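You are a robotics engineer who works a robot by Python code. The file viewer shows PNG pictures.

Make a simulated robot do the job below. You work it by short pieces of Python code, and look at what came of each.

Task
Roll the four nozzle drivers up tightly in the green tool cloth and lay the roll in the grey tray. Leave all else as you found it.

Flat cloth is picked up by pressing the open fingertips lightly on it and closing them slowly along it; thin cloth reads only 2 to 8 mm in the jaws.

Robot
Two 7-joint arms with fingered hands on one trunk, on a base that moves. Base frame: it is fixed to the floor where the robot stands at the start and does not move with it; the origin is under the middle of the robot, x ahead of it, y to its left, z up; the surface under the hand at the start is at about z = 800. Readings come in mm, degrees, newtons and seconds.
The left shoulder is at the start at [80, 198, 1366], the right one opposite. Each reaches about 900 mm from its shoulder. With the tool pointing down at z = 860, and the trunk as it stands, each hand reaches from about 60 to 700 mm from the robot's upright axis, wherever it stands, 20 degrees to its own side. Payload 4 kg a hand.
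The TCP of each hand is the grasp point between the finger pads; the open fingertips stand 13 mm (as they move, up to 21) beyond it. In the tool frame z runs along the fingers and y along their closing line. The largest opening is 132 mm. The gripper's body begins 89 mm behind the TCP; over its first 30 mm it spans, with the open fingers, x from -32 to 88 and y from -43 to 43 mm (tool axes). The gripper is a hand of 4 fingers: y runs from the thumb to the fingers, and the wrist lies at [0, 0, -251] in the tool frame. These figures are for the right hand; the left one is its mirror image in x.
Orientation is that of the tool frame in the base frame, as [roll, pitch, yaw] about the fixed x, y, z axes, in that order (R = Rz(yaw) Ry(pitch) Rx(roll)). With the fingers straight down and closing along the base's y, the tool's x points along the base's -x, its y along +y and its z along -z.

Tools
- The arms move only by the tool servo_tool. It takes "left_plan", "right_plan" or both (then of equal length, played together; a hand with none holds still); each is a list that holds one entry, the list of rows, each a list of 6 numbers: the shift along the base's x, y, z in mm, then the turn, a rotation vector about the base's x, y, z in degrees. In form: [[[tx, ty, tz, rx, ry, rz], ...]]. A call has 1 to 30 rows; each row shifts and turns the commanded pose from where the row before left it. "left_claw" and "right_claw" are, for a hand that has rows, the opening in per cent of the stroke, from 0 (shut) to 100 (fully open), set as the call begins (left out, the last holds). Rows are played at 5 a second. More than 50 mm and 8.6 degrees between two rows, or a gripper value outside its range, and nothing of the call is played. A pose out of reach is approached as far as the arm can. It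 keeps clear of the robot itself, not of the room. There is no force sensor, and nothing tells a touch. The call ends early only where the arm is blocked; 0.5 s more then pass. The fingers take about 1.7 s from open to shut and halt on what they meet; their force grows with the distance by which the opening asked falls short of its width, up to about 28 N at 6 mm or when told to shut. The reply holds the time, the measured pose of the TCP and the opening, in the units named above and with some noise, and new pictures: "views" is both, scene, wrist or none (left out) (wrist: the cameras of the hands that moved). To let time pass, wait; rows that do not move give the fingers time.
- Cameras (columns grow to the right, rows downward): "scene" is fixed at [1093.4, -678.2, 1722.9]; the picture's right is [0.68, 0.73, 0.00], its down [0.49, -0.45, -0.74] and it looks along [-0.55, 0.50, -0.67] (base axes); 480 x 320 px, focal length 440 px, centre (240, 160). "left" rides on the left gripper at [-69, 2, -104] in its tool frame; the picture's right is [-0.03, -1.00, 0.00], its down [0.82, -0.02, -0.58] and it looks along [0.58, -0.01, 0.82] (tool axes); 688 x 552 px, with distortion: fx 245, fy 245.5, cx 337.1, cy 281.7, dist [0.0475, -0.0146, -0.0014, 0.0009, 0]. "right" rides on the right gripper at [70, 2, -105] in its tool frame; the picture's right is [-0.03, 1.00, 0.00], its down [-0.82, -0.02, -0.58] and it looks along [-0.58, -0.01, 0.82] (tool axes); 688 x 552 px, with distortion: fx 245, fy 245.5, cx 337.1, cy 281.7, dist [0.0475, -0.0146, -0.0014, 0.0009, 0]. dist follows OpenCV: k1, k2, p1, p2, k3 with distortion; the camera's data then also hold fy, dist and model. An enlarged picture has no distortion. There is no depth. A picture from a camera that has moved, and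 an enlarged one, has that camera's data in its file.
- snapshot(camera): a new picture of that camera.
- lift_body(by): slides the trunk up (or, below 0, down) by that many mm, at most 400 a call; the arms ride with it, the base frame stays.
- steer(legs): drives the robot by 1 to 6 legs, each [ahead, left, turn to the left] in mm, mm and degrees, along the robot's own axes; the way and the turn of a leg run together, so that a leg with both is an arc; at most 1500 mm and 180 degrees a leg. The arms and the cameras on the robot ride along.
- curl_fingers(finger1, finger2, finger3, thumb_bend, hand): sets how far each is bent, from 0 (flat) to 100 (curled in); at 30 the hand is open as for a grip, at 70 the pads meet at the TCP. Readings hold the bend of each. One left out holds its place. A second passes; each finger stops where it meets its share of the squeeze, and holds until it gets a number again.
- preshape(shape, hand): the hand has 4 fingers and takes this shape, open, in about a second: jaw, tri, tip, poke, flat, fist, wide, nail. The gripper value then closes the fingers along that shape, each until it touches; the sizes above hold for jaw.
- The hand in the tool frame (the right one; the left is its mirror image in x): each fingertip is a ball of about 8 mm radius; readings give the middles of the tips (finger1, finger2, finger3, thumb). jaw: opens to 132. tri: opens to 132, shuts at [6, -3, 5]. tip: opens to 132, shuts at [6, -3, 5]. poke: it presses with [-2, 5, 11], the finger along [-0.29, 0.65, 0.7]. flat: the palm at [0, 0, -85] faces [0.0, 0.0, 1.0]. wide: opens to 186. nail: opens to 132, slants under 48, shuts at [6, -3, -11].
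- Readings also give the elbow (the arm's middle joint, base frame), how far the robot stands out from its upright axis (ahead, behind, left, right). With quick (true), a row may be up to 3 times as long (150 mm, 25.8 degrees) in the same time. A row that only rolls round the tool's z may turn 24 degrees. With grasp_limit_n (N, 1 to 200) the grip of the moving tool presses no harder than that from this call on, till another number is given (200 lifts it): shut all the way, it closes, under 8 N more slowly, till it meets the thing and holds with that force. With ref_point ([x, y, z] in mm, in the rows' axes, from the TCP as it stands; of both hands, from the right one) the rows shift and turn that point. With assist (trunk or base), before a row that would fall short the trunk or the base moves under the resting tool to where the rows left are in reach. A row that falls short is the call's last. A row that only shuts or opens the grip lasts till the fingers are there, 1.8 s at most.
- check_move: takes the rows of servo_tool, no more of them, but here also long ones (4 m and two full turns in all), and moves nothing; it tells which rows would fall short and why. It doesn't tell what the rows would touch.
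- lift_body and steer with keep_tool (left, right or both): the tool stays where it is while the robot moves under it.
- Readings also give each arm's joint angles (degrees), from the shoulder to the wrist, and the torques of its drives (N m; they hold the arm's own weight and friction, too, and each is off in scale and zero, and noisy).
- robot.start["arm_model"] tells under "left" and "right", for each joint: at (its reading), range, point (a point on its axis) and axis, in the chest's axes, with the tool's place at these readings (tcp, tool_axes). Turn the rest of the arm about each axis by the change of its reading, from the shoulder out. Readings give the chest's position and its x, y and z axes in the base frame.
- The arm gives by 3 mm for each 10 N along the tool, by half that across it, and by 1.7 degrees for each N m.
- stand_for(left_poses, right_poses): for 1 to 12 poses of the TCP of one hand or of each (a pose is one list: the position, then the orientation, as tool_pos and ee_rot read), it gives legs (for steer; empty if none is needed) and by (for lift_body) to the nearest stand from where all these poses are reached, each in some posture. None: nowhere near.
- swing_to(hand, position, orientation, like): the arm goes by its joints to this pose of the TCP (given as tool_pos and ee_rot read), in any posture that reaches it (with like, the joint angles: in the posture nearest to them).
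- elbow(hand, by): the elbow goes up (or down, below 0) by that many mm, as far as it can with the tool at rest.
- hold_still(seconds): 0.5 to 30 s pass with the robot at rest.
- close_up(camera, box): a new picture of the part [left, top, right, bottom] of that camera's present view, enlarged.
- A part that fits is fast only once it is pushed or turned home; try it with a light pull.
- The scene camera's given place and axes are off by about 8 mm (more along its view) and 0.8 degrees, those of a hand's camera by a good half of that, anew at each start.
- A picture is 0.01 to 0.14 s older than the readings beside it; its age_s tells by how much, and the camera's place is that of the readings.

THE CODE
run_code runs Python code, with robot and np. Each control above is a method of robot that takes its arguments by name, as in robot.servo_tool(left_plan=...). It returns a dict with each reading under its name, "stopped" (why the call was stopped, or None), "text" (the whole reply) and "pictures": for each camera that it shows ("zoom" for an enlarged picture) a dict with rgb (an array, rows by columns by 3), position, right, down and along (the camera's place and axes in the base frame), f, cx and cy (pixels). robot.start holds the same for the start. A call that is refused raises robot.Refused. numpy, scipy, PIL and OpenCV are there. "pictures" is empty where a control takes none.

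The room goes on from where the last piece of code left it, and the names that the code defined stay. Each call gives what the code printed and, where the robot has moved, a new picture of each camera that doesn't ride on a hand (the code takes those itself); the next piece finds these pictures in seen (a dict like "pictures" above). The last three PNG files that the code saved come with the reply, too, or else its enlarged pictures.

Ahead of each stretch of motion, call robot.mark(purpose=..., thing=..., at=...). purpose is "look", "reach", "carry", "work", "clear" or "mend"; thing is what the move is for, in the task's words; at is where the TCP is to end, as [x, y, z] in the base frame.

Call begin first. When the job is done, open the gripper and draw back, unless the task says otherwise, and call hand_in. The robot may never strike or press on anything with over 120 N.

Request:
begin()

```text
The code runs in /workdir/runs/start0.
t: 0.0
left_tool_pos: [458.5, 41.7, 960.4]
left_ee_rot: [-179.9, 0.0, -180.0]
left_opening: 131.9
left_shape: jaw
left_bend: [30.0, 30.0, 30.0, 30.0]
left_fingertips: [[-17.7, 73.1, 5.7], [18.1, 74.6, 5.1], [17.6, -73.9, 5.2], [-18.3, -74.1, 5.3]]
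left_joint angles: [-22.6, -7.3, 50.5, 74.7, 106.4, 163.2, -141.0]
left_joint torques: [-0.99, 10.07, 12.27, 5.46, 0.02, 0.02, 0.06]
left_elbow: [192.2, 149.3, 1101.1]
right_tool_pos: [428.4, -292.7, 951.0]
right_ee_rot: [-180.0, -0.1, -180.0]
right_opening: 131.8
right_shape: jaw
right_bend: [30.0, 30.0, 30.0, 30.0]
right_fingertips: [[18.3, 73.8, 5.0], [-18.7, 74.0, 5.4], [-18.6, -74.3, 5.1], [17.7, -73.2, 5.6]]
right_joint angles: [15.3, -20.1, 57.0, 80.6, 108.0, 161.6, 2.6]
right_joint torques: [-0.23, 7.55, 11.3, 5.35, -0.02, 0.04, 0.18]
right_elbow: [149.1, -216.2, 1094.8]
trunk travel left (down, up): [-775.0, 65.0]
robot x, y, heading: [-1.4, 1.5, 0.0]
stands out: [552.0, 275.0, 286.0, 376.0]
chest position: [2.2, 0.1, 1365.4]
chest axes: [[1.0, 0.0, -0.0018], [0.0, 1.0, 0.0006], [0.0018, -0.0006, 1.0]]
at 0 s; pictures: scene
```

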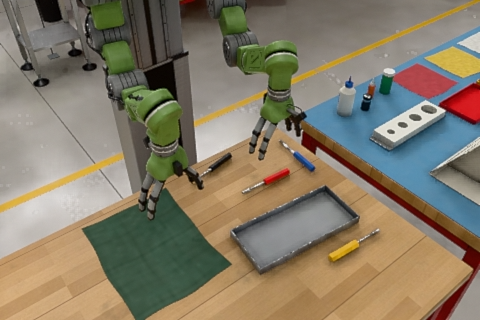

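```python
from PIL import Image
import cv2
print(robot.start.keys())
print(robot.start['arm_model'])
def save(p,name,scale=1):
    im=Image.fromarray(p['rgb'])
    if scale!=1: im=im.resize((int(im.width*scale),int(im.height*scale)),Image.LANCZOS)
    im.save(name)
S0=robot.start['pictures']['scene']
print({k:v for k,v in S0.items() if k!='rgb'})
L0=robot.snapshot(camera='left')['pictures']; print(L0.keys())
L0=list(L0.values())[0]
R0=list(robot.snapshot(camera='right')['pictures'].values())[0]
print({k:v for k,v in L0.items() if k!='rgb'})
print({k:v for k,v in R0.items() if k!='rgb'})
save(L0,'L0.png',1.5);save(R0,'R0.png',1.5)
Z=robot.close_up(camera='scene',box=[60,110,420,320])['pictures']['zoom']
print({k:v for k,v in Z.items() if k!='rgb'},Z['rgb'].shape)
save(Z,'Z0.png')
```

```text
dict_keys(['stopped', 'text', 't', 'left_tool_pos', 'left_ee_rot', 'left_opening', 'left_shape', 'left_bend', 'left_fingertips', 'left_joint angles', 'left_joint torques', 'left_elbow', 'right_tool_pos', 'right_ee_rot', 'right_opening', 'right_shape', 'right_bend', 'right_fingertips', 'right_joint angles', 'right_joint torques', 'right_elbow', 'trunk travel left (down, up)', 'robot x, y, heading', 'stands out', 'chest position', 'chest axes', 'pictures', 'arm_model'])
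{'left': {'at': [-22.57, -7.26, 50.49, 74.71, 106.4, 163.23, -141.02], 'range': [[-107.0, 107.0], [-66.0, 124.0], [-26.0, 95.0], [2.0, 147.0], [-164.0, 164.0], [-164.0, 164.0], [-172.0, 172.0]], 'point': [[77.4, 198.4, 100.2], [77.5, 198.4, 0.2], [58.2, 206.4, -166.5], [188.9, 152.1, -263.9], [284.1, 112.5, -249.8], [453.2, 42.2, -152.2], [453.3, 42.2, -222.2]], 'axis': [[-0.0018, 0.0006, 1.0], [-0.3839, -0.9234, -0.0001], [-0.3839, -0.9234, -0.0001], [-0.3839, -0.9234, -0.0001], [-0.8149, 0.3388, -0.4702], [-0.6745, 0.5451, 0.498], [-0.0027, 0.0006, 1.0]], 'slides': [False, False, False, False, False, False, False], 'tcp': [453.8, 42.1, -403.6], 'tool_axes': [[-1.0, 0.0, -0.0027], [0.0, 1.0, -0.0006], [0.0027, -0.0006, -1.0]]}, 'right': {'at': [15.35, -20.11, 57.01, 80.62, 107.98, 161.57, 2.62], 'range': [[-107.0, 107.0], [-66.0, 124.0], [-26.0, 95.0], [2.0, 147.0], [-164.0, 164.0], [-164.0, 164.0], [-172.0, 172.0]], 'point': [[77.4, -196.6, 100.4], [77.5, -196.7, 0.4], [22.2, -181.5, -157.4], [147.4, -215.9, -269.8], [246.9, -243.2, -256.5], [424.2, -291.9, -160.3], [424.4, -291.9, -230.3]], 'axis': [[0.0018, -0.0006, -1.0], [-0.2647, -0.9643, 0.0001], [-0.2647, -0.9643, 0.0001], [-0.2647, -0.9643, 0.0001], [0.8544, -0.2345, 0.4637], [0.8664, 0.0393, -0.4978], [0.0028, -0.0007, -1.0]], 'slides': [False, False, False, False, False, False, False], 'tcp': [424.9, -292.0, -411.6], 'tool_axes': [[-1.0, 0.0, -0.0028], [0.0, 1.0, -0.0007], [0.0028, -0.0007, -1.0]]}}
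{'position': array([1093.4, -678.2, 1722.9]), 'right': array([0.6787, 0.7344, 0.    ]), 'down': array([ 0.492 , -0.4547, -0.7424]), 'along': array([-0.5452,  0.5038, -0.67  ]), 'f': 439.6, 'cx': 240.0, 'cy': 160.0, 'age_s': 0.084}
dict_keys(['left'])
{'position': array([ 527. ,   43.2, 1064.9]), 'right': array([ 2.330e-02, -9.998e-01, -5.000e-04]), 'down': array([-0.8158, -0.0192,  0.578 ]), 'along': array([-0.5779, -0.013 , -0.816 ]), 'f': 245.0, 'cx': 337.1, 'cy': 281.7, 'fy': 245.5, 'dist': array([ 0.0475, -0.0146, -0.0014,  0.0009,  0.    ]), 'model': 'radial', 'age_s': 0.018}
{'position': array([ 360. , -291.9, 1056.1]), 'right': array([2.400e-02, 9.997e-01, 7.000e-04]), 'down': array([ 0.8161, -0.0201,  0.5775]), 'along': array([ 0.5773, -0.0133, -0.8164]), 'f': 245.0, 'cx': 337.1, 'cy': 281.7, 'fy': 245.5, 'dist': array([ 0.0475, -0.0146, -0.0014,  0.0009,  0.    ]), 'model': 'radial', 'age_s': 0.029}
{'position': array([1093.4, -678.2, 1722.9]), 'right': array([0.6787, 0.7344, 0.    ]), 'down': array([ 0.492 , -0.4547, -0.7424]), 'along': array([-0.5452,  0.5038, -0.67  ]), 'f': 586.1, 'cx': 240.0, 'cy': 106.7, 'age_s': 0.084} (320, 480, 3)
at 0 s; pictures: L0.png, R0.png, Z0.png
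```

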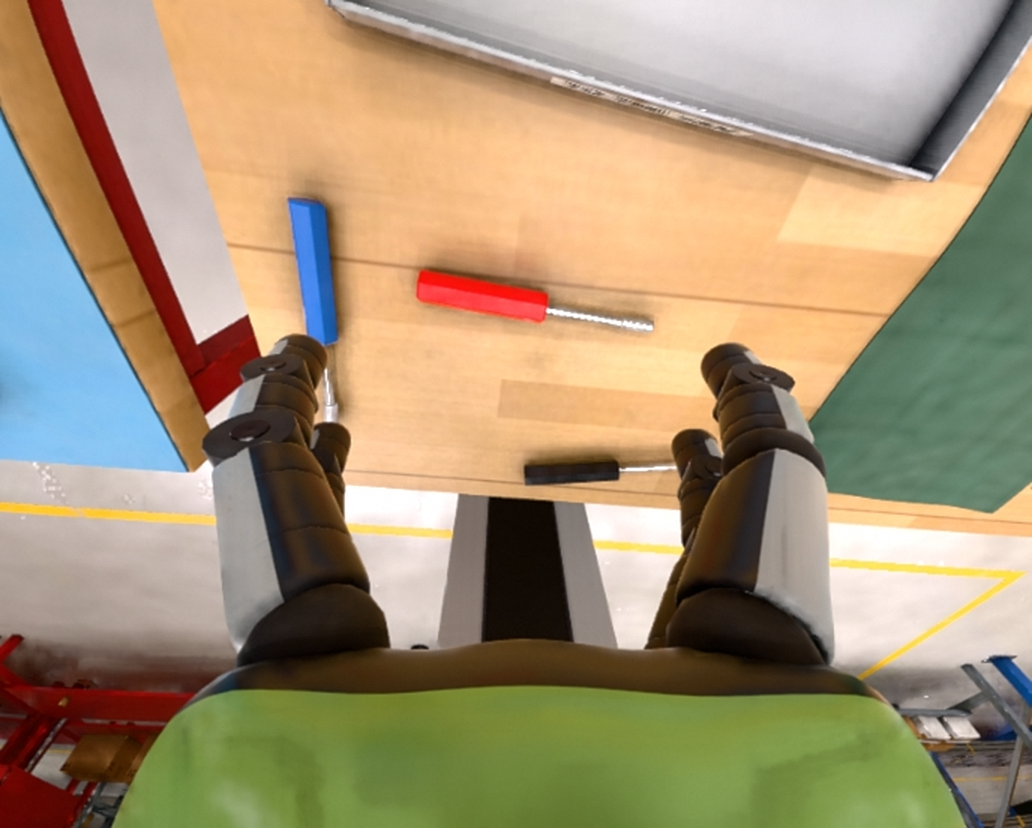

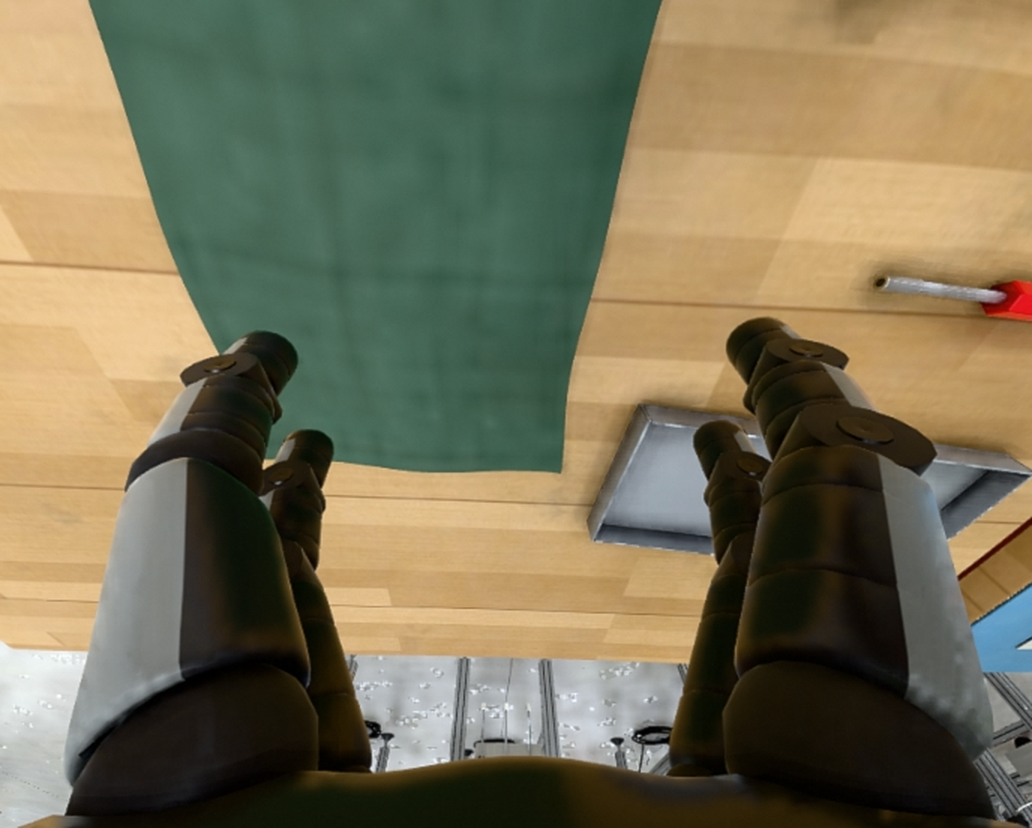

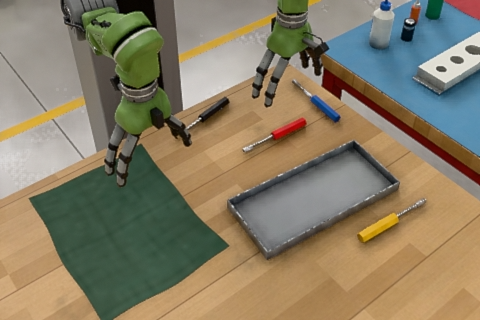

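```python
def ray(p,u,v):
    if p.get('dist') is not None and np.any(np.abs(p['dist'])>0):
        K=np.array([[p['f'],0,p['cx']],[0,p.get('fy',p['f']),p['cy']],[0,0,1.]])
        xy=cv2.undistortPoints(np.array([[[u,v]]],float),K,np.array(p['dist'],float))[0,0]
        x,y=xy
    else:
        x=(u-p['cx'])/p['f']; y=(v-p['cy'])/p.get('fy',p['f'])
    d=np.array(p['along'])+x*np.array(p['right'])+y*np.array(p['down'])
    return np.array(p['position'],float),d/np.linalg.norm(d)
def onz(p,u,v,z=800):
    o,d=ray(p,u,v); return o+d*(z-o[2])/d[2]
def proj(p,X):
    X=np.atleast_2d(np.array(X,float))-np.array(p['position'])
    c=np.stack([X@p['right'],X@p['down'],X@p['along']],1)
    x=c[:,0]/c[:,2];y=c[:,1]/c[:,2]
    if p.get('dist') is not None:
        k1,k2,p1,p2,k3=p['dist']; r2=x*x+y*y; f=1+k1*r2+k2*r2*r2+k3*r2**3
        x,y=x*f+2*p1*x*y+p2*(r2+2*x*x), y*f+p1*(r2+2*y*y)+2*p2*x*y
    return np.stack([p['cx']+p['f']*x,p['cy']+p.get('fy',p['f'])*y],1)
def tri(obs):
    A=np.zeros((3,3));b=np.zeros(3);rs=[]
    for p,u,v in obs:
        o,d=ray(p,u,v);M=np.eye(3)-np.outer(d,d);A+=M;b+=M@o;rs.append((o,M))
    X=np.linalg.solve(A,b)
    return X,[np.linalg.norm(M@(X-o)) for o,M in rs]
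def ortho(p,x0,x1,y0,y1,z=800,s=2.0,name=None,grid=50):
    # image: up = +x, left = +y
    xs=np.arange(x1,x0,-1/s); ys=np.arange(y1,y0,-1/s)
    XX,YY=np.meshgrid(xs,ys,indexing='ij')
    P=np.stack([XX.ravel(),YY.ravel(),np.full(XX.size,z)],1)
    uv=proj(p,P).astype(np.float32)
    dep=(P-p['position'])@p['along']
    uv[dep<=0]=-10
    im=cv2.remap(p['rgb'],uv[:,0].reshape(XX.shape),uv[:,1].reshape(XX.shape),cv2.INTER_CUBIC)
    im=np.ascontiguousarray(im)
    if grid:
        ov=im.copy()
        for x in np.arange(np.ceil(x0/grid)*grid,x1,grid):
            r=int((x1-x)*s); cv2.line(ov,(0,r),(im.shape[1],r),(255,255,255),1); cv2.putText(im,str(int(x)),(2,r-2),0,0.4,(0,0,255),1);cv2.putText(ov,str(int(x)),(2,r-2),0,0.4,(0,0,255),1)
        for y in np.arange(np.ceil(y0/grid)*grid,y1,grid):
            c=int((y1-y)*s); cv2.line(ov,(c,0),(c,im.shape[0]),(255,255,255),1); cv2.putText(im,str(int(y)),(c+2,12),0,0.4,(0,0,255),1);cv2.putText(ov,str(int(y)),(c+2,12),0,0.4,(0,0,255),1)
        im=cv2.addWeighted(im,0.7,ov,0.3,0)
    if name: Image.fromarray(im).save(name)
    return im
def zoom(cam,box):
    return robot.close_up(camera=cam,box=box)['pictures']['zoom']
def snap(cam):
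    return list(robot.snapshot(camera=cam)['pictures'].values())[0]
def mosaic(boxes,x0,x1,y0,y1,z=800,s=1.5,name=None):
    out=None
    for b in boxes:
        p=zoom('scene',b)
        im=ortho(p,x0,x1,y0,y1,z,s,grid=0)
        pm=dict(p);pm['rgb']=np.full_like(p['rgb'],255)
        m=ortho(pm,x0,x1,y0,y1,z,s,grid=0)[...,0]>=255
        m=cv2.erode(m.astype(np.uint8),np.ones((5,5)))>0
        if out is None: out=np.zeros_like(im)
        out[m]=im[m]
    im=out;grid=50;ov=im.copy()
    for x in np.arange(np.ceil(x0/grid)*grid,x1,grid):
        r=int((x1-x)*s); cv2.line(ov,(0,r),(im.shape[1],r),(255,255,255),1); cv2.putText(im,str(int(x)),(2,r-2),0,0.4,(0,0,255),1);cv2.putText(ov,str(int(x)),(2,r-2),0,0.4,(0,0,255),1)
    for y in np.arange(np.ceil(y0/grid)*grid,y1,grid):
        c=int((y1-y)*s); cv2.line(ov,(c,0),(c,im.shape[0]),(255,255,255),1); cv2.putText(im,str(int(y)),(c+2,12),0,0.4,(0,0,255),1);cv2.putText(ov,str(int(y)),(c+2,12),0,0.4,(0,0,255),1)
    im=cv2.addWeighted(im,0.7,ov,0.3,0)
    if name: Image.fromarray(im).save(name)
    return im
boxes=[[x,y,x+120,y+80] for x in (60,170,280,360) for y in (110,180,240)]
m=mosaic(boxes,150,850,-560,300,name='M0.png',s=1.4)
ortho(L0,150,650,-260,300,name='OL.png')
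ortho(R0,250,750,-560,0,name='OR.png')
```

```text
at 0 s; pictures: M0.png, OL.png, OR.png
```

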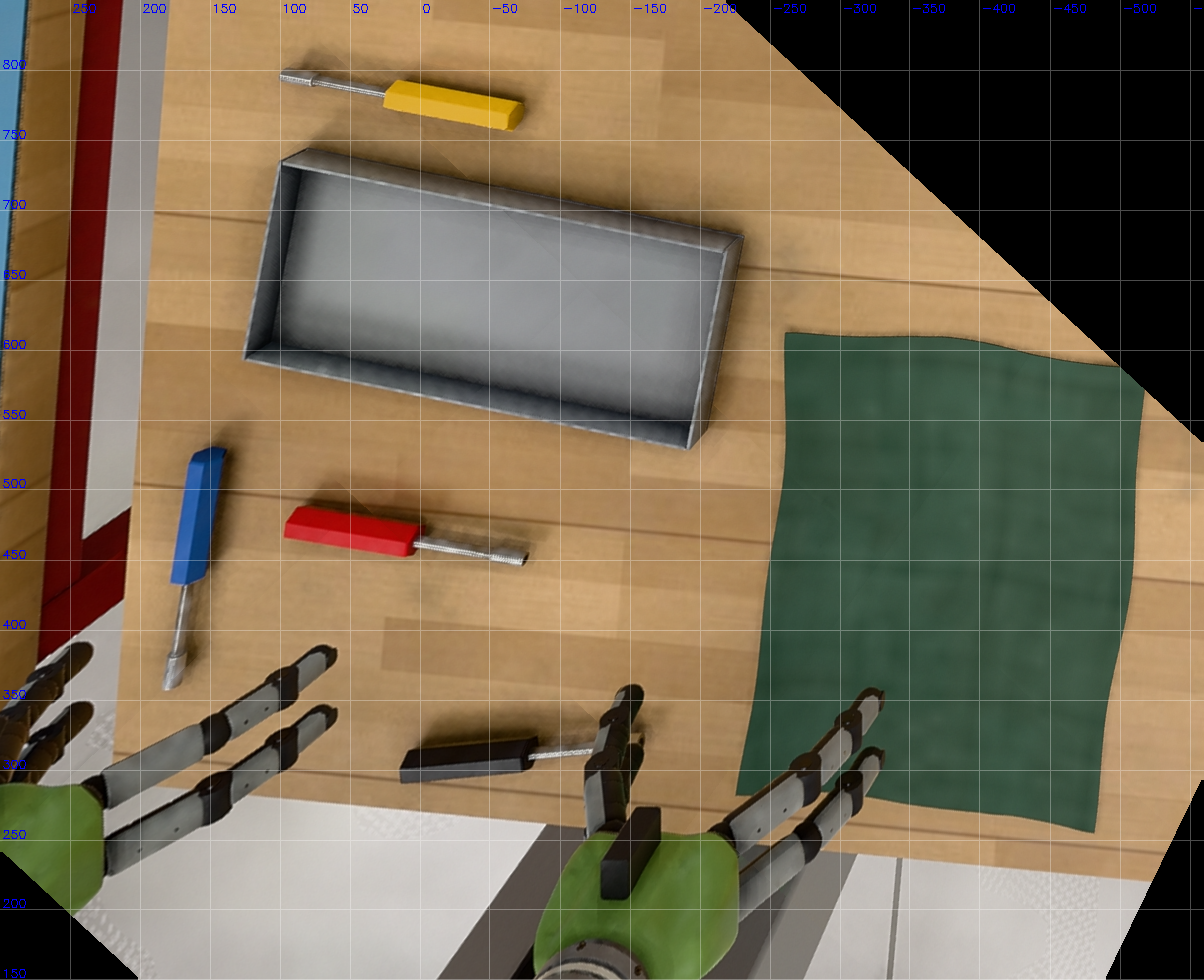

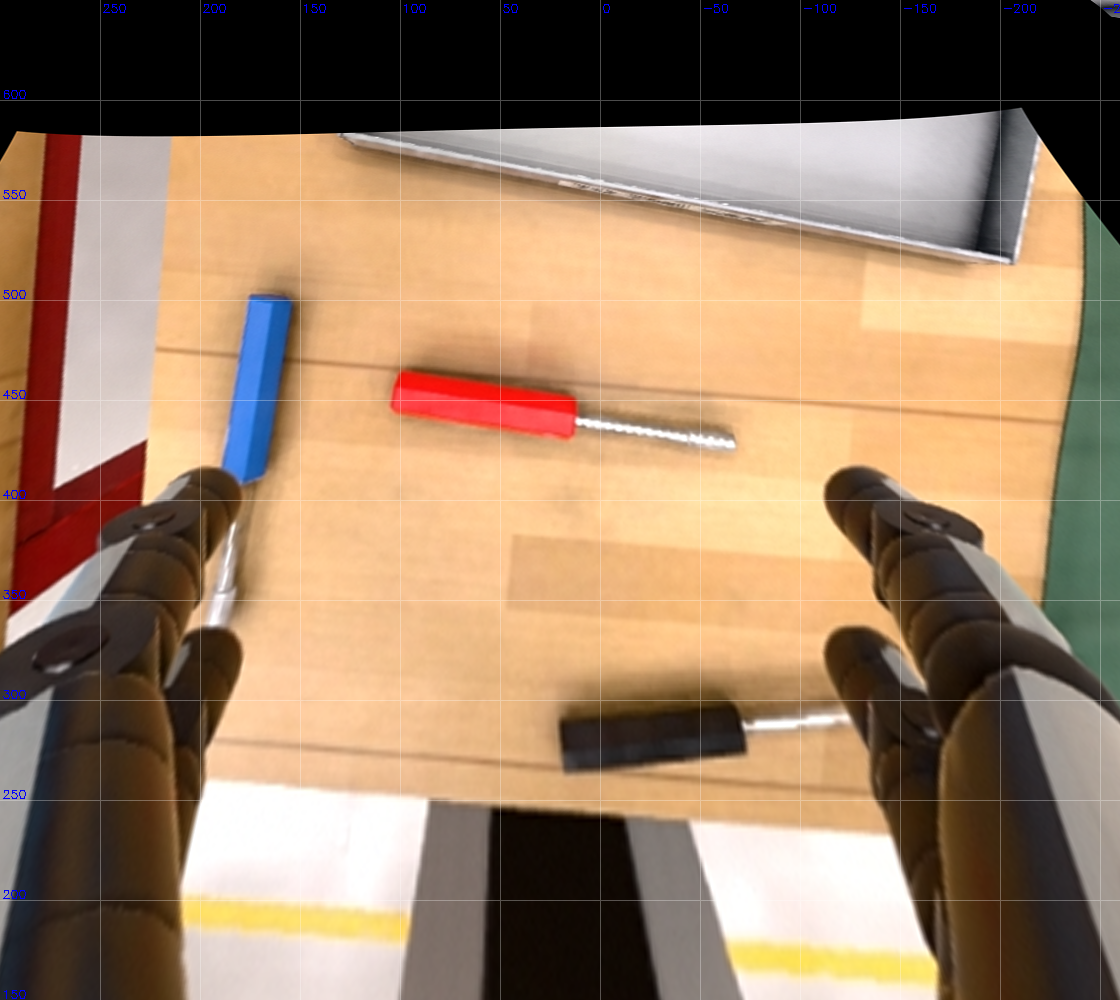

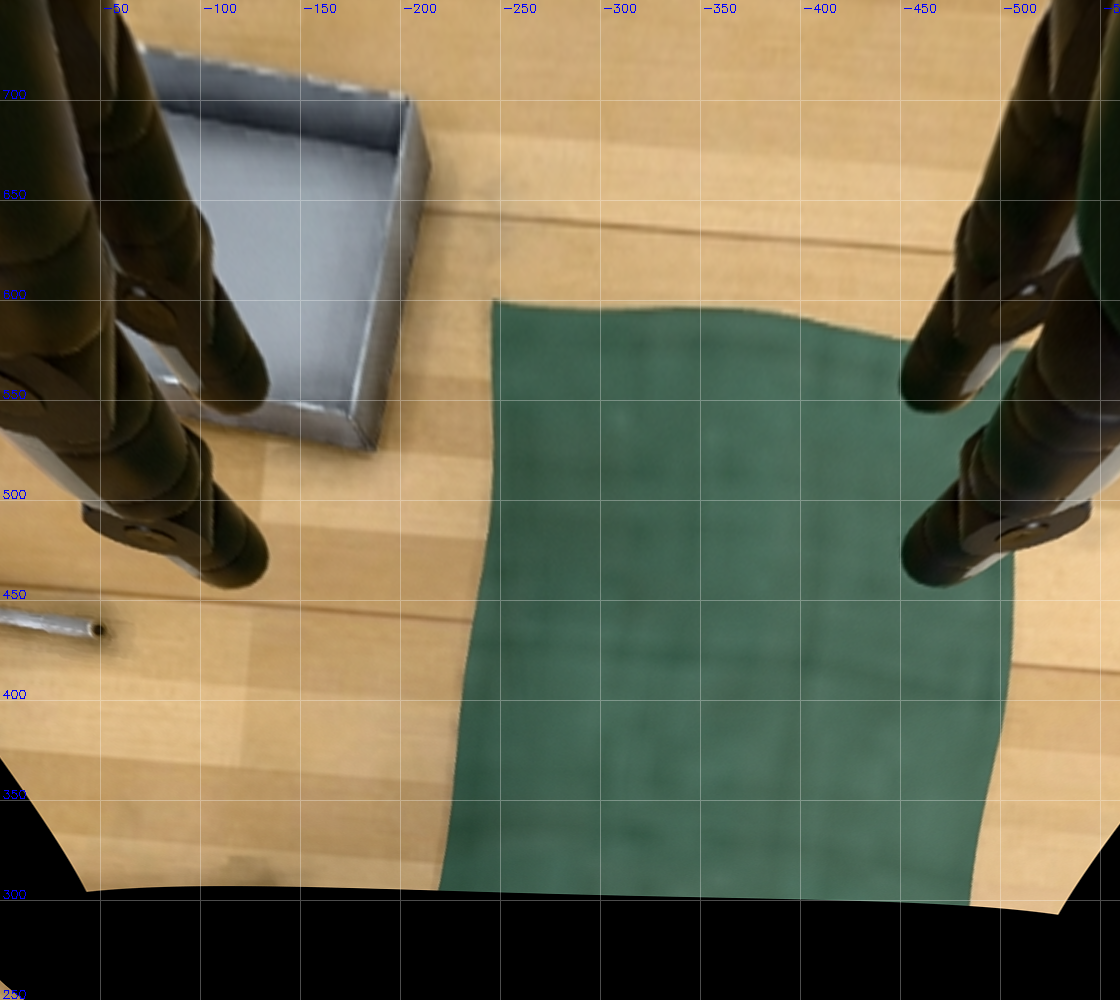

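```python
def tile(ps,name,cols=2,scale=1.0):
    ims=[p['rgb'] if isinstance(p,dict) else p for p in ps]
    h=max(i.shape[0] for i in ims);w=max(i.shape[1] for i in ims)
    rows=(len(ims)+cols-1)//cols
    out=np.zeros((rows*h,cols*w,3),np.uint8)
    for k,i in enumerate(ims):
        out[(k//cols)*h:(k//cols)*h+i.shape[0],(k%cols)*w:(k%cols)*w+i.shape[1]]=i
    im=Image.fromarray(out)
    if scale!=1: im=im.resize((int(im.width*scale),int(im.height*scale)),Image.LANCZOS)
    im.save(name)
za=[zoom('scene',b) for b in ([0,0,240,160],[240,0,480,160],[0,160,240,320],[240,160,480,320])]
tile(za,'A.png',scale=1.4)
zb=[zoom('scene',b) for b in ([110,150,215,220],[230,100,335,170],[310,215,400,275],[230,150,320,210])]
tile(zb,'B.png',scale=1.4)
zc=[zoom('left',b) for b in ([260,130,460,290],[130,120,330,300],[330,250,490,378],[250,300,450,460])]
print([z['rgb'].shape for z in zc])
tile(zc,'C.png')
```

```text
[(548, 688, 3), (548, 688, 3), (548, 688, 3), (548, 688, 3)]
at 0 s; pictures: A.png, B.png, C.png
```

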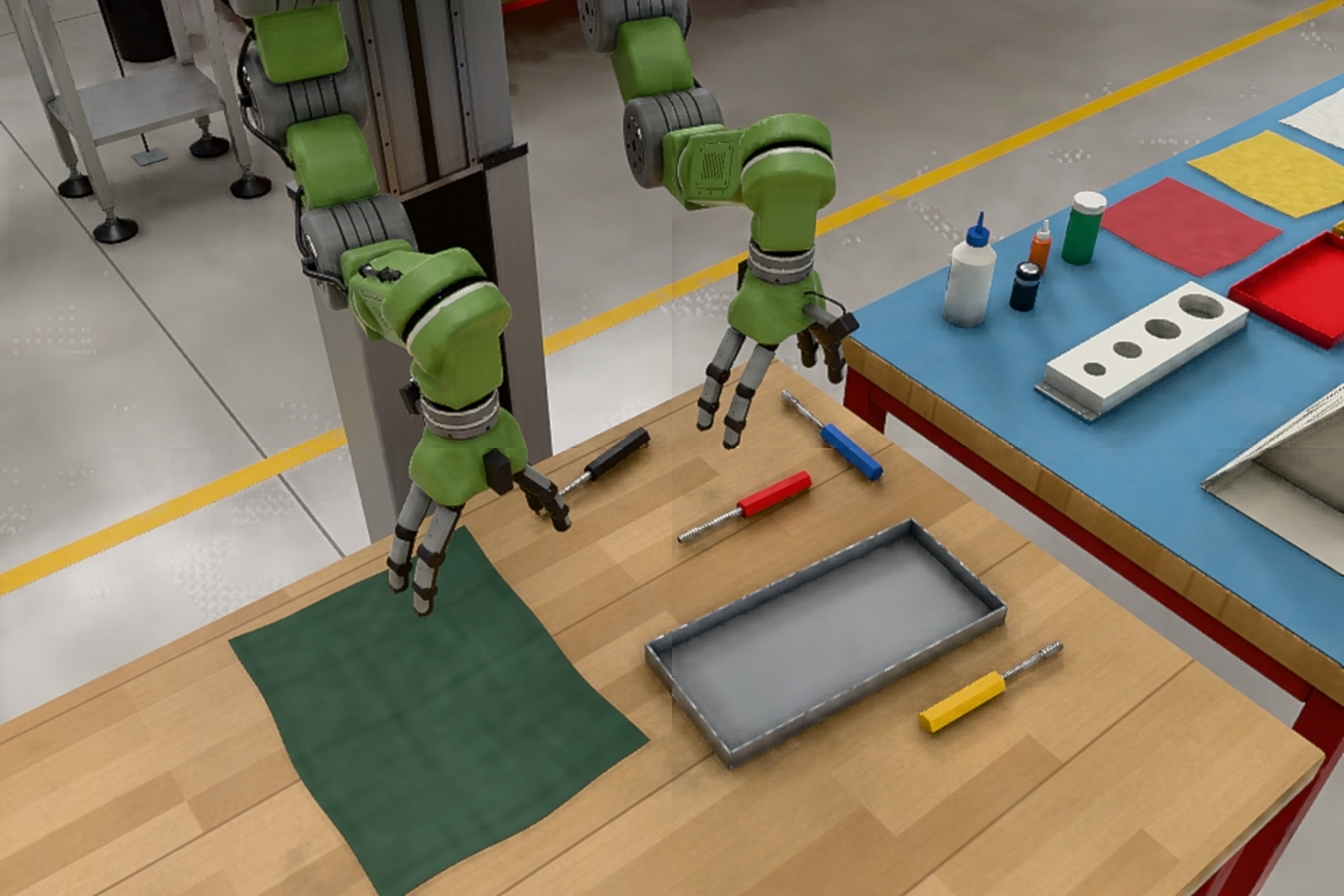

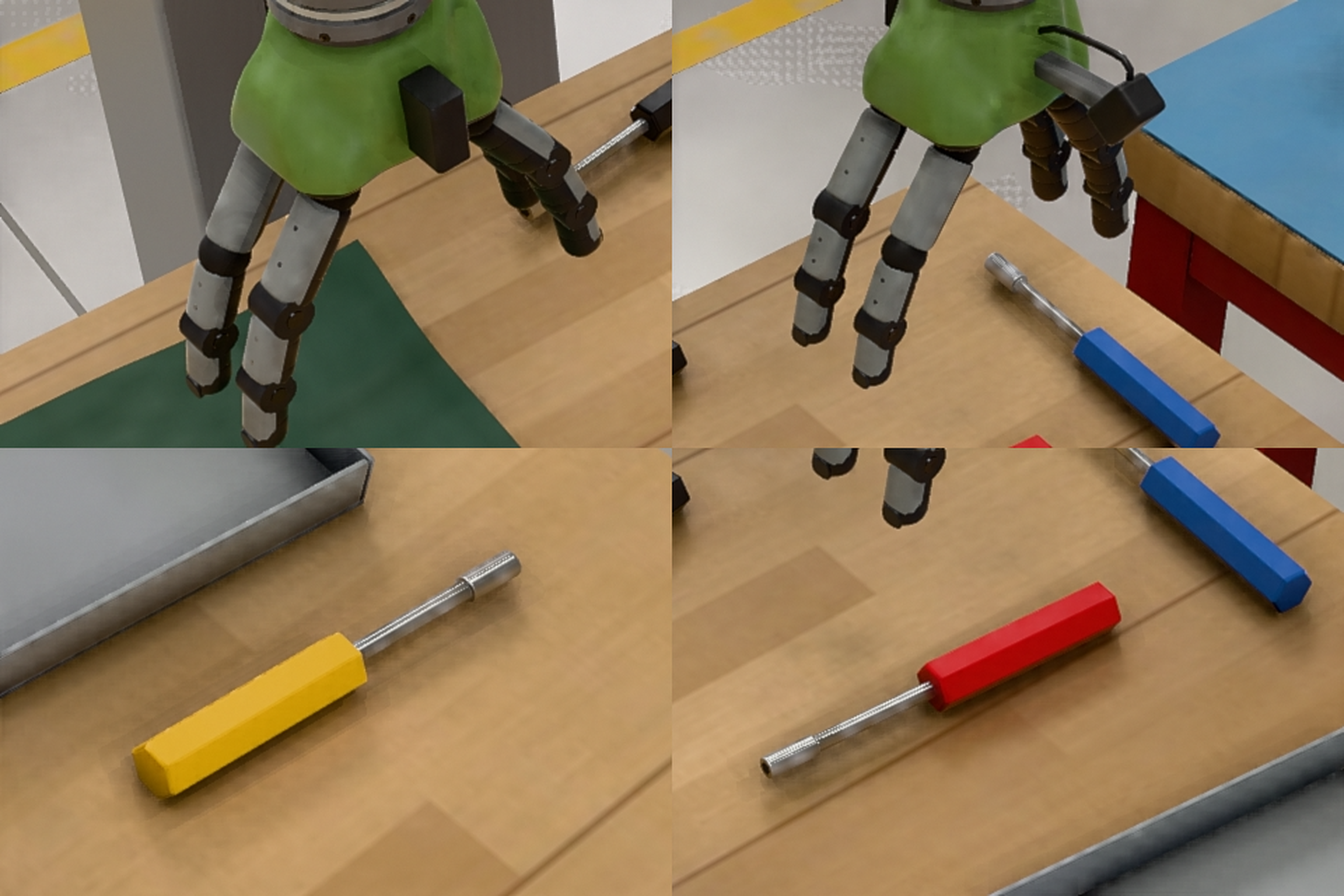

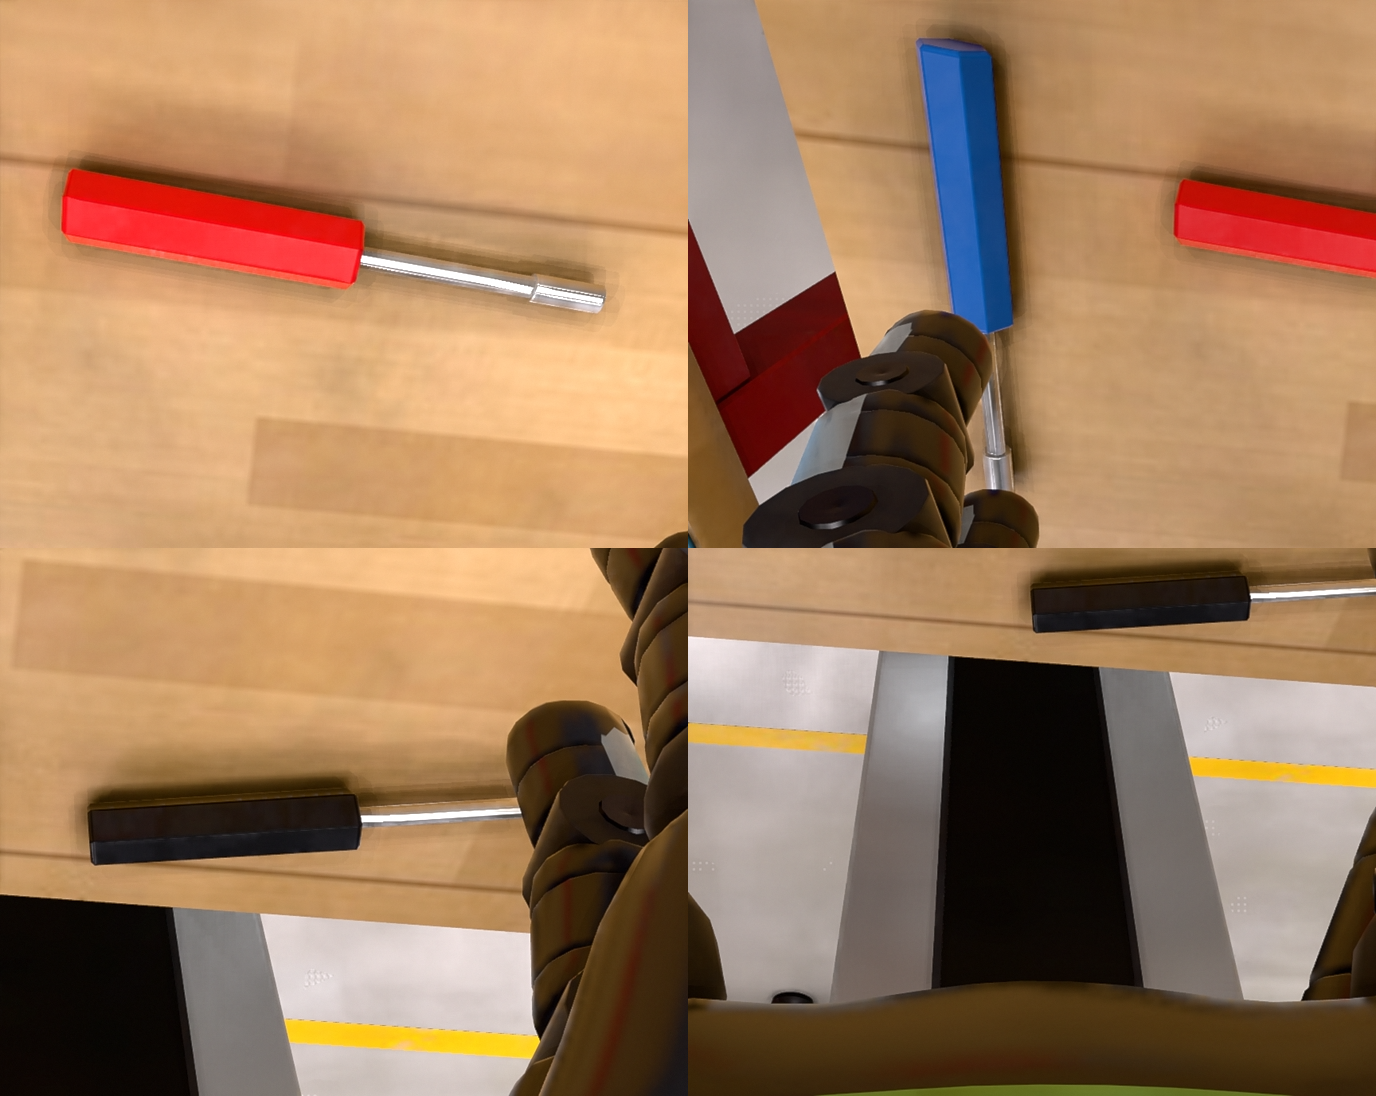

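```python
from scipy.spatial.transform import Rotation as Rot
from scipy.optimize import least_squares
AM=robot.start['arm_model']
def fk(hand,q,allpts=False):
    m=AM[hand]; R=np.eye(3); t=np.zeros(3); pts=[]
    for i in range(7):
        a=np.array(m['axis'][i]);a=a/np.linalg.norm(a);p=np.array(m['point'][i])
        pts.append(R@p+t)
        Ri=Rot.from_rotvec(a*np.radians(q[i]-m['at'][i])).as_matrix()
        t=R@(p-Ri@p)+t; R=R@Ri
    P=R@np.array(m['tcp'])+t; T=R@np.array(m['tool_axes']).T
    if allpts: return P,T,np.array(pts)
    return P,T
def ik(hand,P,T,chest,head=0,q0=None):
    m=AM[hand];lo=np.array(m['range'])[:,0];hi=np.array(m['range'])[:,1]
    Rb=Rot.from_euler('z',head,degrees=True).as_matrix()
    Pc=Rb.T@(np.array(P)-chest);Tc=Rb.T@T
    if q0 is None:q0=np.array(m['at'])
    q0=np.clip(q0,lo+0.01,hi-0.01)
    def f(q):
        p,t=fk(hand,q)
        return np.r_[p-Pc,Rot.from_matrix(t@Tc.T).as_rotvec()*200,0.003*(q-q0)]
    r=least_squares(f,q0,bounds=(lo,hi),max_nfev=60)
    return r.x,np.linalg.norm(r.fun[:6])
Rdown=Rot.from_euler('xyz',[180,0,180],degrees=True).as_matrix()
def ori(yaw,tilt=0,side=0):
    # yaw: turn about base z from the start orientation; tilt: about the tool's x (for yaw=90: + = hand body leans to +x)
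    return Rot.from_euler('z',yaw,degrees=True).as_matrix()@Rot.from_euler('x',tilt,degrees=True).as_matrix()@Rot.from_euler('y',side,degrees=True).as_matrix()@Rdown
print(np.round(ori(90,30),2))
def eul(T): return list(Rot.from_matrix(T).as_euler('xyz',degrees=True))
# features
def zpt(z,u,v,zz): return np.round(onz(z,u,v,zz),1)
print('red L', zpt(zc[0],64,205,810),zpt(zc[0],360,257,810),zpt(zc[0],604,299,810))
print('blue L',zpt(zc[1],955-688,45,812),zpt(zc[1],987-688,328,810),zpt(zc[1],998-688,455,810))
print('black L',zpt(zc[2],90,835-548,810),zpt(zc[2],360,820-548,810),zpt(zc[2],515,811-548,810))
s=1.4
def sb(i,u,v,zz): return np.round(onz(zb[i],u/s-480*(i%2),v/s-320*(i//2),zz),1)
print('red S',sb(3,1108,605,810),sb(3,932,690,810),sb(3,766,768,810))
print('blue S',sb(3,1293,592,810),sb(1,1085,342,810),sb(1,990,260,810))
print('yel S',sb(2,152,770,810),sb(2,352,654,810),sb(2,515,561,810))
print('black S',sb(0,645,120,810),sb(0,530,205,810))
def sa(u,v,zz):
    u/=s;v/=s;i=int(u//480)+2*int(v//320);return np.round(onz(za[i],u%480,v%320,zz),1)
print('cloth S',sa(230,640,801),sa(465,526,801),sa(649,742,801))
print('tray top S',[sa(u,v,825) for u,v in ((645,645),(912,518),(1006,606),(731,753))],'bottom',sa(730,769,800),sa(1004,621,800))
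print('table',sa(0,722,800),sa(775,360,800),sa(1326,757,800))
print('cloth R',np.round(onz(R0,561/1.5,472/1.5,801),1),'cloth L',np.round(onz(L0,993/1.5,512/1.5,801),1))
print('column',tri([(L0,583/1.5,503/1.5),(L0,615/1.5,645/1.5)]))
```

```text
[[-0.   -0.87 -0.5 ]
 [-1.    0.    0.  ]
 [ 0.    0.5  -0.87]]
red L [456.6 100.7 810. ] [443.4  13.1 810. ] [432.1 -63.8 810. ]
blue L [502.5 158.6 812. ] [414.6 172.7 810. ] [360.6 182.2 810. ]
black L [285.9  19.8 810. ] [294.7 -67.8 810. ] [ 299.8 -117.1  810. ]
red S [486.1  81.7 810. ] [472.1  -4.9 810. ] [458.7 -81.6 810. ]
blue S [531.8 142.5 810. ] [444.5 155.4 810. ] [369.1 167.2 810. ]
yel S [770.2 -73.8 810. ] [786.7  14.3 810. ] [801.4  90.  810. ]
black S [319.5 -83.7 810. ] [ 327.4 -159.1  810. ]
cloth S [ 257.9 -479.7  801. ] [ 285.8 -226.3  801. ] [ 614.3 -263.2  801. ]
tray top S [array([ 545.5, -205.9,  825. ]), array([608.2, 104.9, 825. ]), array([743.9,  78.2, 825. ]), array([ 682.5, -229.9,  825. ])] bottom [ 682.1 -229.6  800. ] [744.2  82.2 800. ]
table [ 202.6 -676.4  800. ] [310.1 216.  800. ] [1027.6  162.2  800. ]
cloth R [ 598.4 -245.5  801. ] cloth L [ 239.7 -457.4  801. ]
column (array([ 527. ,   43.2, 1064.9]), [np.float64(2.170029475320244e-13), np.float64(2.0939563266728835e-13)])
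at 0 s; pictures: none, as the robot has not moved
```

```python
rng=np.random.default_rng(0)
def bestik(hand,P,T,chest,head,n=4):
    best=None
    m=AM[hand]
    for k in range(n):
        q0=np.array(m['at'],float)
        q0[6]=(-51 if hand=='left' else -87)
        if k>0:
            q0[:4]+=rng.normal(0,25,4)
        q,e=ik(hand,P,T,chest,head,q0)
        if best is None or e<best[1]: best=(q,e)
        if e<0.5:break
    return best
for dz in (0,-100,-200):
  for tl in (0,-10,-20):
    out=[]
    for x in (600,630,660,690,720,750,780,810):
        q,e=bestik('left',[x,198,812],ori(90,tl),np.array([0,0,1366+dz]),0,2)
        out.append(round(e))
    print(dz,tl,out)
print(robot.stand_for(left_poses=[[760,5,812]+eul(ori(79))])['text'])
print(robot.stand_for(left_poses=[[760,5,812]+eul(ori(79)),[270,-280,812]+eul(ori(84)),[560,-315,825]+eul(ori(84,45))],right_poses=[[260,-395,812]+eul(ori(84)),[550,-430,825]+eul(ori(84,45))])['text'])
```

```text
0 0 [0, 0, 6, 24, 43, 62, 81, 101]
0 -10 [0, 0, 0, 0, 18, 38, 58, 79]
0 -20 [0, 0, 0, 0, 0, 16, 37, 59]
-100 0 [0, 0, 0, 0, 17, 36, 55, 75]
-100 -10 [0, 0, 0, 0, 0, 10, 30, 50]
-100 -20 [0, 0, 0, 0, 0, 0, 5, 26]
-200 0 [0, 0, 0, 0, 2, 21, 40, 59]
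-200 -10 [0, 0, 0, 0, 0, 0, 13, 33]
-200 -20 [0, 0, 0, 0, 0, 0, 0, 7]
legs: [[225.0, -150.0, 0.0]]
by: -100.0
legs: [[225.0, -225.0, 0.0], [0.0, 0.0, -15.0]]
by: 0.0
at 0 s; pictures: scene
```

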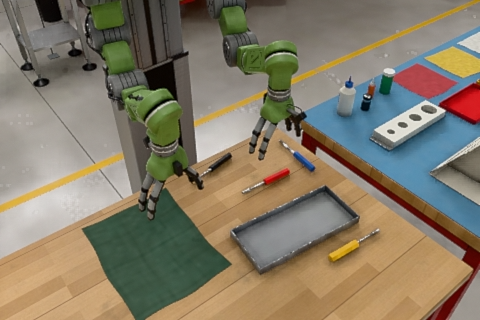

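```python
def sray(u,v):
    u/=s;v/=s;i=int(u//480)+2*int(v//320);return ray(za[i],u%480,v%320)
def inter(r1,r2):
    (o1,d1),(o2,d2)=r1,r2
    t=np.linalg.solve(np.array([d1[:2],-d2[:2]]).T,(o2-o1)[:2]);return (o1+d1*t[0])[:2]
print('col front left edge',inter(ray(zc[3],880-688,655-548),sray(551,450)))
print('stripe left edge',inter(ray(zc[3],949-688,660-548),sray(487,190)))
print('col front right edge',inter(ray(zc[3],1170-688,675-548),sray(395,505)))
print('table edge L',[np.round(onz(L0,u/1.5,v/1.5,800)) for u,v in ((350,484),(460,493),(670,507),(1025,533))])
print('far edge R',[np.round(onz(R0,u/1.5,v/1.5,800)) for u,v in ((5,648),(360,654),(680,660))])
z1=zoom('right',[0,380,120,470]);z2=zoom('right',[330,230,500,380]);z3=zoom('left',[520,20,688,160]);z4=zoom('right',[540,140,688,260])
tile([z1,z2,z3,z4],'C.png')
```

```text
col front left edge [-52.75589478 129.89222758]
stripe left edge [-49.30985094  66.10133122]
col front right edge [ -58.81383782 -136.40194773]
table edge L [array([261., 192., 800.]), array([250.,  84., 800.]), array([ 236., -134.,  800.]), array([ 207., -519.,  800.])]
far edge R [array([  919., -1022.,   800.]), array([ 957., -523.,  800.]), array([986., -44., 800.])]
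at 0 s; pictures: C.png
```

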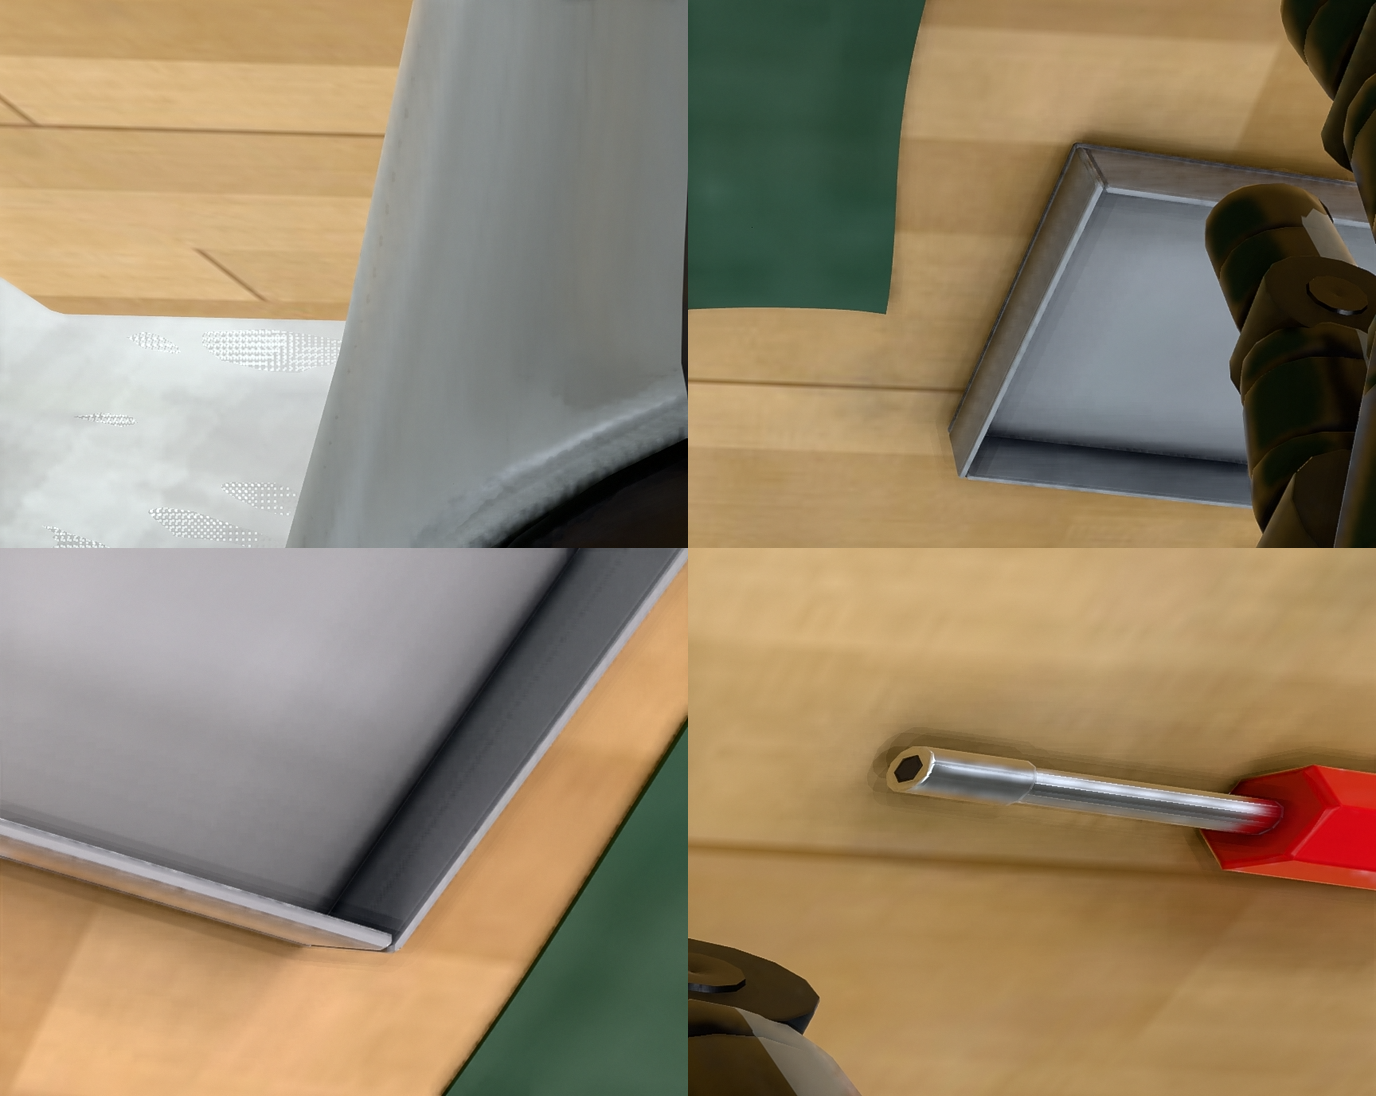

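```python
from scipy.interpolate import PchipInterpolator
from scipy.spatial.transform import Slerp
CMD={}; VIEWS=[]
def readavg(n=6):
    rs=[robot.close_up(camera='scene',box=[200,140,260,180]) for _ in range(n)]
    return rs
r=robot.snapshot(camera='left'); print([k for k in r.keys()])
def pose_of(r,h): return np.array(r[h+'_tool_pos'],float),Rot.from_euler('xyz',r[h+'_ee_rot'],degrees=True).as_matrix()
def meas(n=5):
    rs=[robot.snapshot(camera='scene') for _ in range(n)]
    out={}
    for h in ('left','right'):
        ps=[pose_of(r,h) for r in rs]
        out[h]=(np.mean([p[0] for p in ps],0),Rot.from_matrix([p[1] for p in ps]).mean().as_matrix())
        out[h+'_tips']=np.mean([r[h+'_fingertips'] for r in rs],0)
        out[h+'_open']=np.mean([r[h+'_opening'] for r in rs])
        out[h+'_sd']=np.std([p[0] for p in ps],0)
    out['r']=rs[-1]
    return out
try:
    M=meas(); print({k:v for k,v in M.items() if k!='r'})
except Exception as e: print('ERR',e)
```

```text
['stopped', 'text', 'taken', 'pictures']
ERR 'left_tool_pos'
at 0 s; pictures: none, as the robot has not moved
```

```python
print(r['text'],r['taken'])
for i in range(3):
    p=snap('left');print(p['position'],p['along'])
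LAST=robot.start
for h in ('left','right'):
    CMD[h]=pose_of(robot.start,h)
def camR(p):
    R=np.array([p['right'],p['down'],p['along']]).T
    u,_,vt=np.linalg.svd(R);return u@vt
for h,p in (('left',L0),('right',R0)):
    P,T=CMD[h];print(h,T.T@(p['position']-P),np.round(T.T@camR(p),4).T)
def path_rows(start,wps,n=None,step=32,rstep=6.0,ease=True):
    Ps=np.array([start[0]]+[np.array(w[0],float) for w in wps]);Ts=[start[1]]+[w[1] for w in wps]
    Rs=Rot.from_matrix(np.array(Ts))
    d=[max(np.linalg.norm(Ps[i+1]-Ps[i])/step,np.degrees((Rs[i+1]*Rs[i].inv()).magnitude())/rstep,1e-3) for i in range(len(wps))]
    t=np.r_[0,np.cumsum(d)]
    if n is None: n=int(np.ceil(t[-1]*(1.2 if ease else 1)))+(1 if ease else 0)
    x=np.linspace(0,1,n+1)
    if ease: x=0.55*x+0.45*(3*x**2-2*x**3)
    tt=np.clip(x*t[-1],0,t[-1])
    P=PchipInterpolator(t,Ps)(tt);R=Slerp(t,Rs)(tt)
    return [list(P[i+1]-P[i])+list(np.degrees((R[i+1]*R[i].inv()).as_rotvec())) for i in range(n)]
def apply_rows(pose,rows):
    P,T=pose
    for r in rows:
        P=P+np.array(r[:3]);T=Rot.from_rotvec(np.radians(r[3:])).as_matrix()@T
    return P,T
def show(r,hands=('left','right')):
    for h in hands:
        P,T=pose_of(r,h)
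        print(h,'pos',P,'err',np.round(P-CMD[h][0],1),'rot err',np.round(np.degrees(Rot.from_matrix(T@CMD[h][1].T).as_rotvec()),1),'open',r[h+'_opening'],'\n  tips',r[h+'_fingertips'],'\n  q',r[h+'_joint angles'],'elbow',r[h+'_elbow'])
    print('t',r['t'],'stopped',r['stopped'],'chest',r['chest position'],'base',r['robot x, y, heading'])
def play(rows,claw=None,check=False,quiet=False,**kw):
    global LAST
    args={h+'_plan':[[[float(round(v,3)) for v in r] for r in rs]] for h,rs in rows.items()}
    if check:
        r=robot.check_move(**args);print(r['text']);return r
    for h,c in (claw or {}).items(): args[h+'_claw']=float(c)
    r=robot.servo_tool(**args,**kw);LAST=r
    for h,rs in rows.items(): CMD[h]=apply_rows(CMD[h],rs)
    if not quiet or r['stopped']: show(r,list(rows))
    if r['stopped']: print(r['text']); raise RuntimeError('stopped')
    return r
def go(left=None,right=None,claw=None,n=None,step=32,rstep=6.0,ease=True,check=False,quiet=False,**kw):
    W={h:w for h,w in (('left',left),('right',right)) if w is not None}
    if n is None: n=max(len(path_rows(CMD[h],w,None,step,rstep,ease)) for h,w in W.items())
    rows={h:path_rows(CMD[h],w,n,step,rstep,ease) for h,w in W.items()}
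    return play(rows,claw,check,quiet,**kw)
def pct(mm): return 100*mm/132
def grasp_pose(c,psi,tilt,zt=10.5,da=-3.0,dw=6.0):
    # c: point on the handle's axis; the middle between the fingertip balls goes da ahead of it and dw above it
    T=ori(psi,tilt);a=np.array([np.sin(np.radians(psi)),-np.cos(np.radians(psi)),0])
    return np.array(c,float)+a*da+np.array([0,0,dw])-T[:,2]*zt,T
Pg,Tg=grasp_pose([447.8,41.4,810],81.5,-25)
print(Pg,Tg[:,2])
go(left=[(Pg+[-8,0,50],Tg)],check=True)
```

```text
taken 
[ 527.    43.2 1064.9] [-0.5779 -0.013  -0.816 ]
[ 527.    43.2 1064.9] [-0.5779 -0.013  -0.816 ]
[ 527.    43.2 1064.9] [-0.5779 -0.013  -0.816 ]
left [ -68.5           1.3176109  -104.50245883] [[-0.0232 -0.9997  0.0022]
 [ 0.8158 -0.0203 -0.578 ]
 [ 0.5779 -0.0116  0.816 ]]
right [  68.58332983    0.8        -104.98045946] [[-2.400e-02  9.997e-01 -8.000e-04]
 [-8.151e-01 -2.000e-02 -5.789e-01]
 [-5.788e-01 -1.330e-02  8.154e-01]]
[440.44420268  42.49933128 825.51623176] [ 0.41797617 -0.06246696 -0.90630779]
every row is in reach
left fingertips at the last pose, as now bent (base frame): [[369.0, 70.0, 840.0], [363.0, 34.0, 840.0], [496.0, 14.0, 902.0], [501.0, 50.0, 902.0]]
at 0 s; pictures: scene
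```

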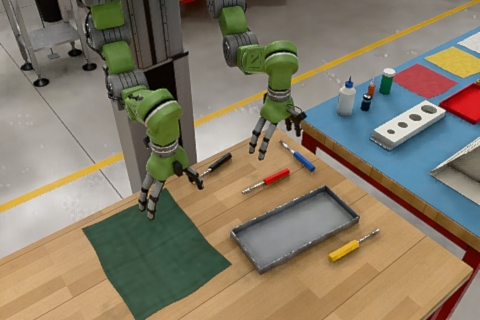

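```python
Pg,Tg=grasp_pose([447.8,41.4,810],81.5,-20)
robot.mark(purpose='reach',thing='red nozzle driver',at=[float(v) for v in Pg])
r=go(left=[(Pg+[-8,1,42],Tg)],claw={'left':pct(33)})
L1=snap('left');R1=snap('right');save(L1,'L.png',1.5)
ortho(L1,350,550,-100,150,z=810,s=4,name='OL.png',grid=25)
print(r['text'])
```

```text
left pos [431.   43.1 868. ] err [-2.3 -0.3  0.1] rot err [-0.1  0.1 -0.1] open 32.2 
  tips [[-18.0, 24.6, 4.8], [18.3, 23.0, 5.4], [17.6, -23.6, 6.5], [-17.8, -25.1, 5.3]] 
  q [-28.0, -14.6, 16.9, 107.3, 137.9, 110.2, -17.3] elbow [77.9, 196.4, 1037.5]
t 4.7 stopped None chest [1.8, -1.0, 1364.1] base [-1.4, 1.5, 0.0]
t: 4.7
left_tool_pos: [431.0, 43.1, 868.0]
left_ee_rot: [-160.1, -0.1, -98.6]
left_opening: 32.2
left_shape: jaw
left_bend: [60.0, 60.0, 60.0, 60.0]
left_fingertips: [[-18.0, 24.6, 4.8], [18.3, 23.0, 5.4], [17.6, -23.6, 6.5], [-17.8, -25.1, 5.3]]
left_joint angles: [-28.0, -14.6, 16.9, 107.3, 137.9, 110.2, -17.3]
left_joint torques: [-0.95, 5.12, 8.98, 5.91, -0.14, -0.23, 0.04]
left_elbow: [77.9, 196.4, 1037.5]
right_tool_pos: [428.7, -292.5, 951.3]
right_ee_rot: [179.9, -0.2, -180.0]
right_opening: 131.8
right_shape: jaw
right_bend: [30.0, 30.0, 30.0, 30.0]
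right_fingertips: [[18.3, 73.8, 5.0], [-18.7, 74.0, 5.4], [-18.6, -74.3, 5.1], [17.7, -73.2, 5.6]]
right_joint angles: [15.3, -20.0, 57.2, 80.3, 107.9, 161.7, 2.5]
right_joint torques: [-0.29, 7.54, 11.67, 4.94, -0.01, 0.03, 0.16]
right_elbow: [147.6, -217.7, 1095.6]
left joints allow a turn about the tool's z of: [160.0, -190.0]
trunk travel left (down, up): [-775.0, 65.0]
robot x, y, heading: [-1.4, 1.5, 0.0]
stands out: [482.0, 275.0, 290.0, 376.0]
chest position: [1.8, -1.0, 1364.1]
chest axes: [[1.0, 0.0, -0.0014], [0.0, 1.0, 0.0005], [0.0014, -0.0005, 1.0]]
at 5 s; pictures: scene, L.png, OL.png
```

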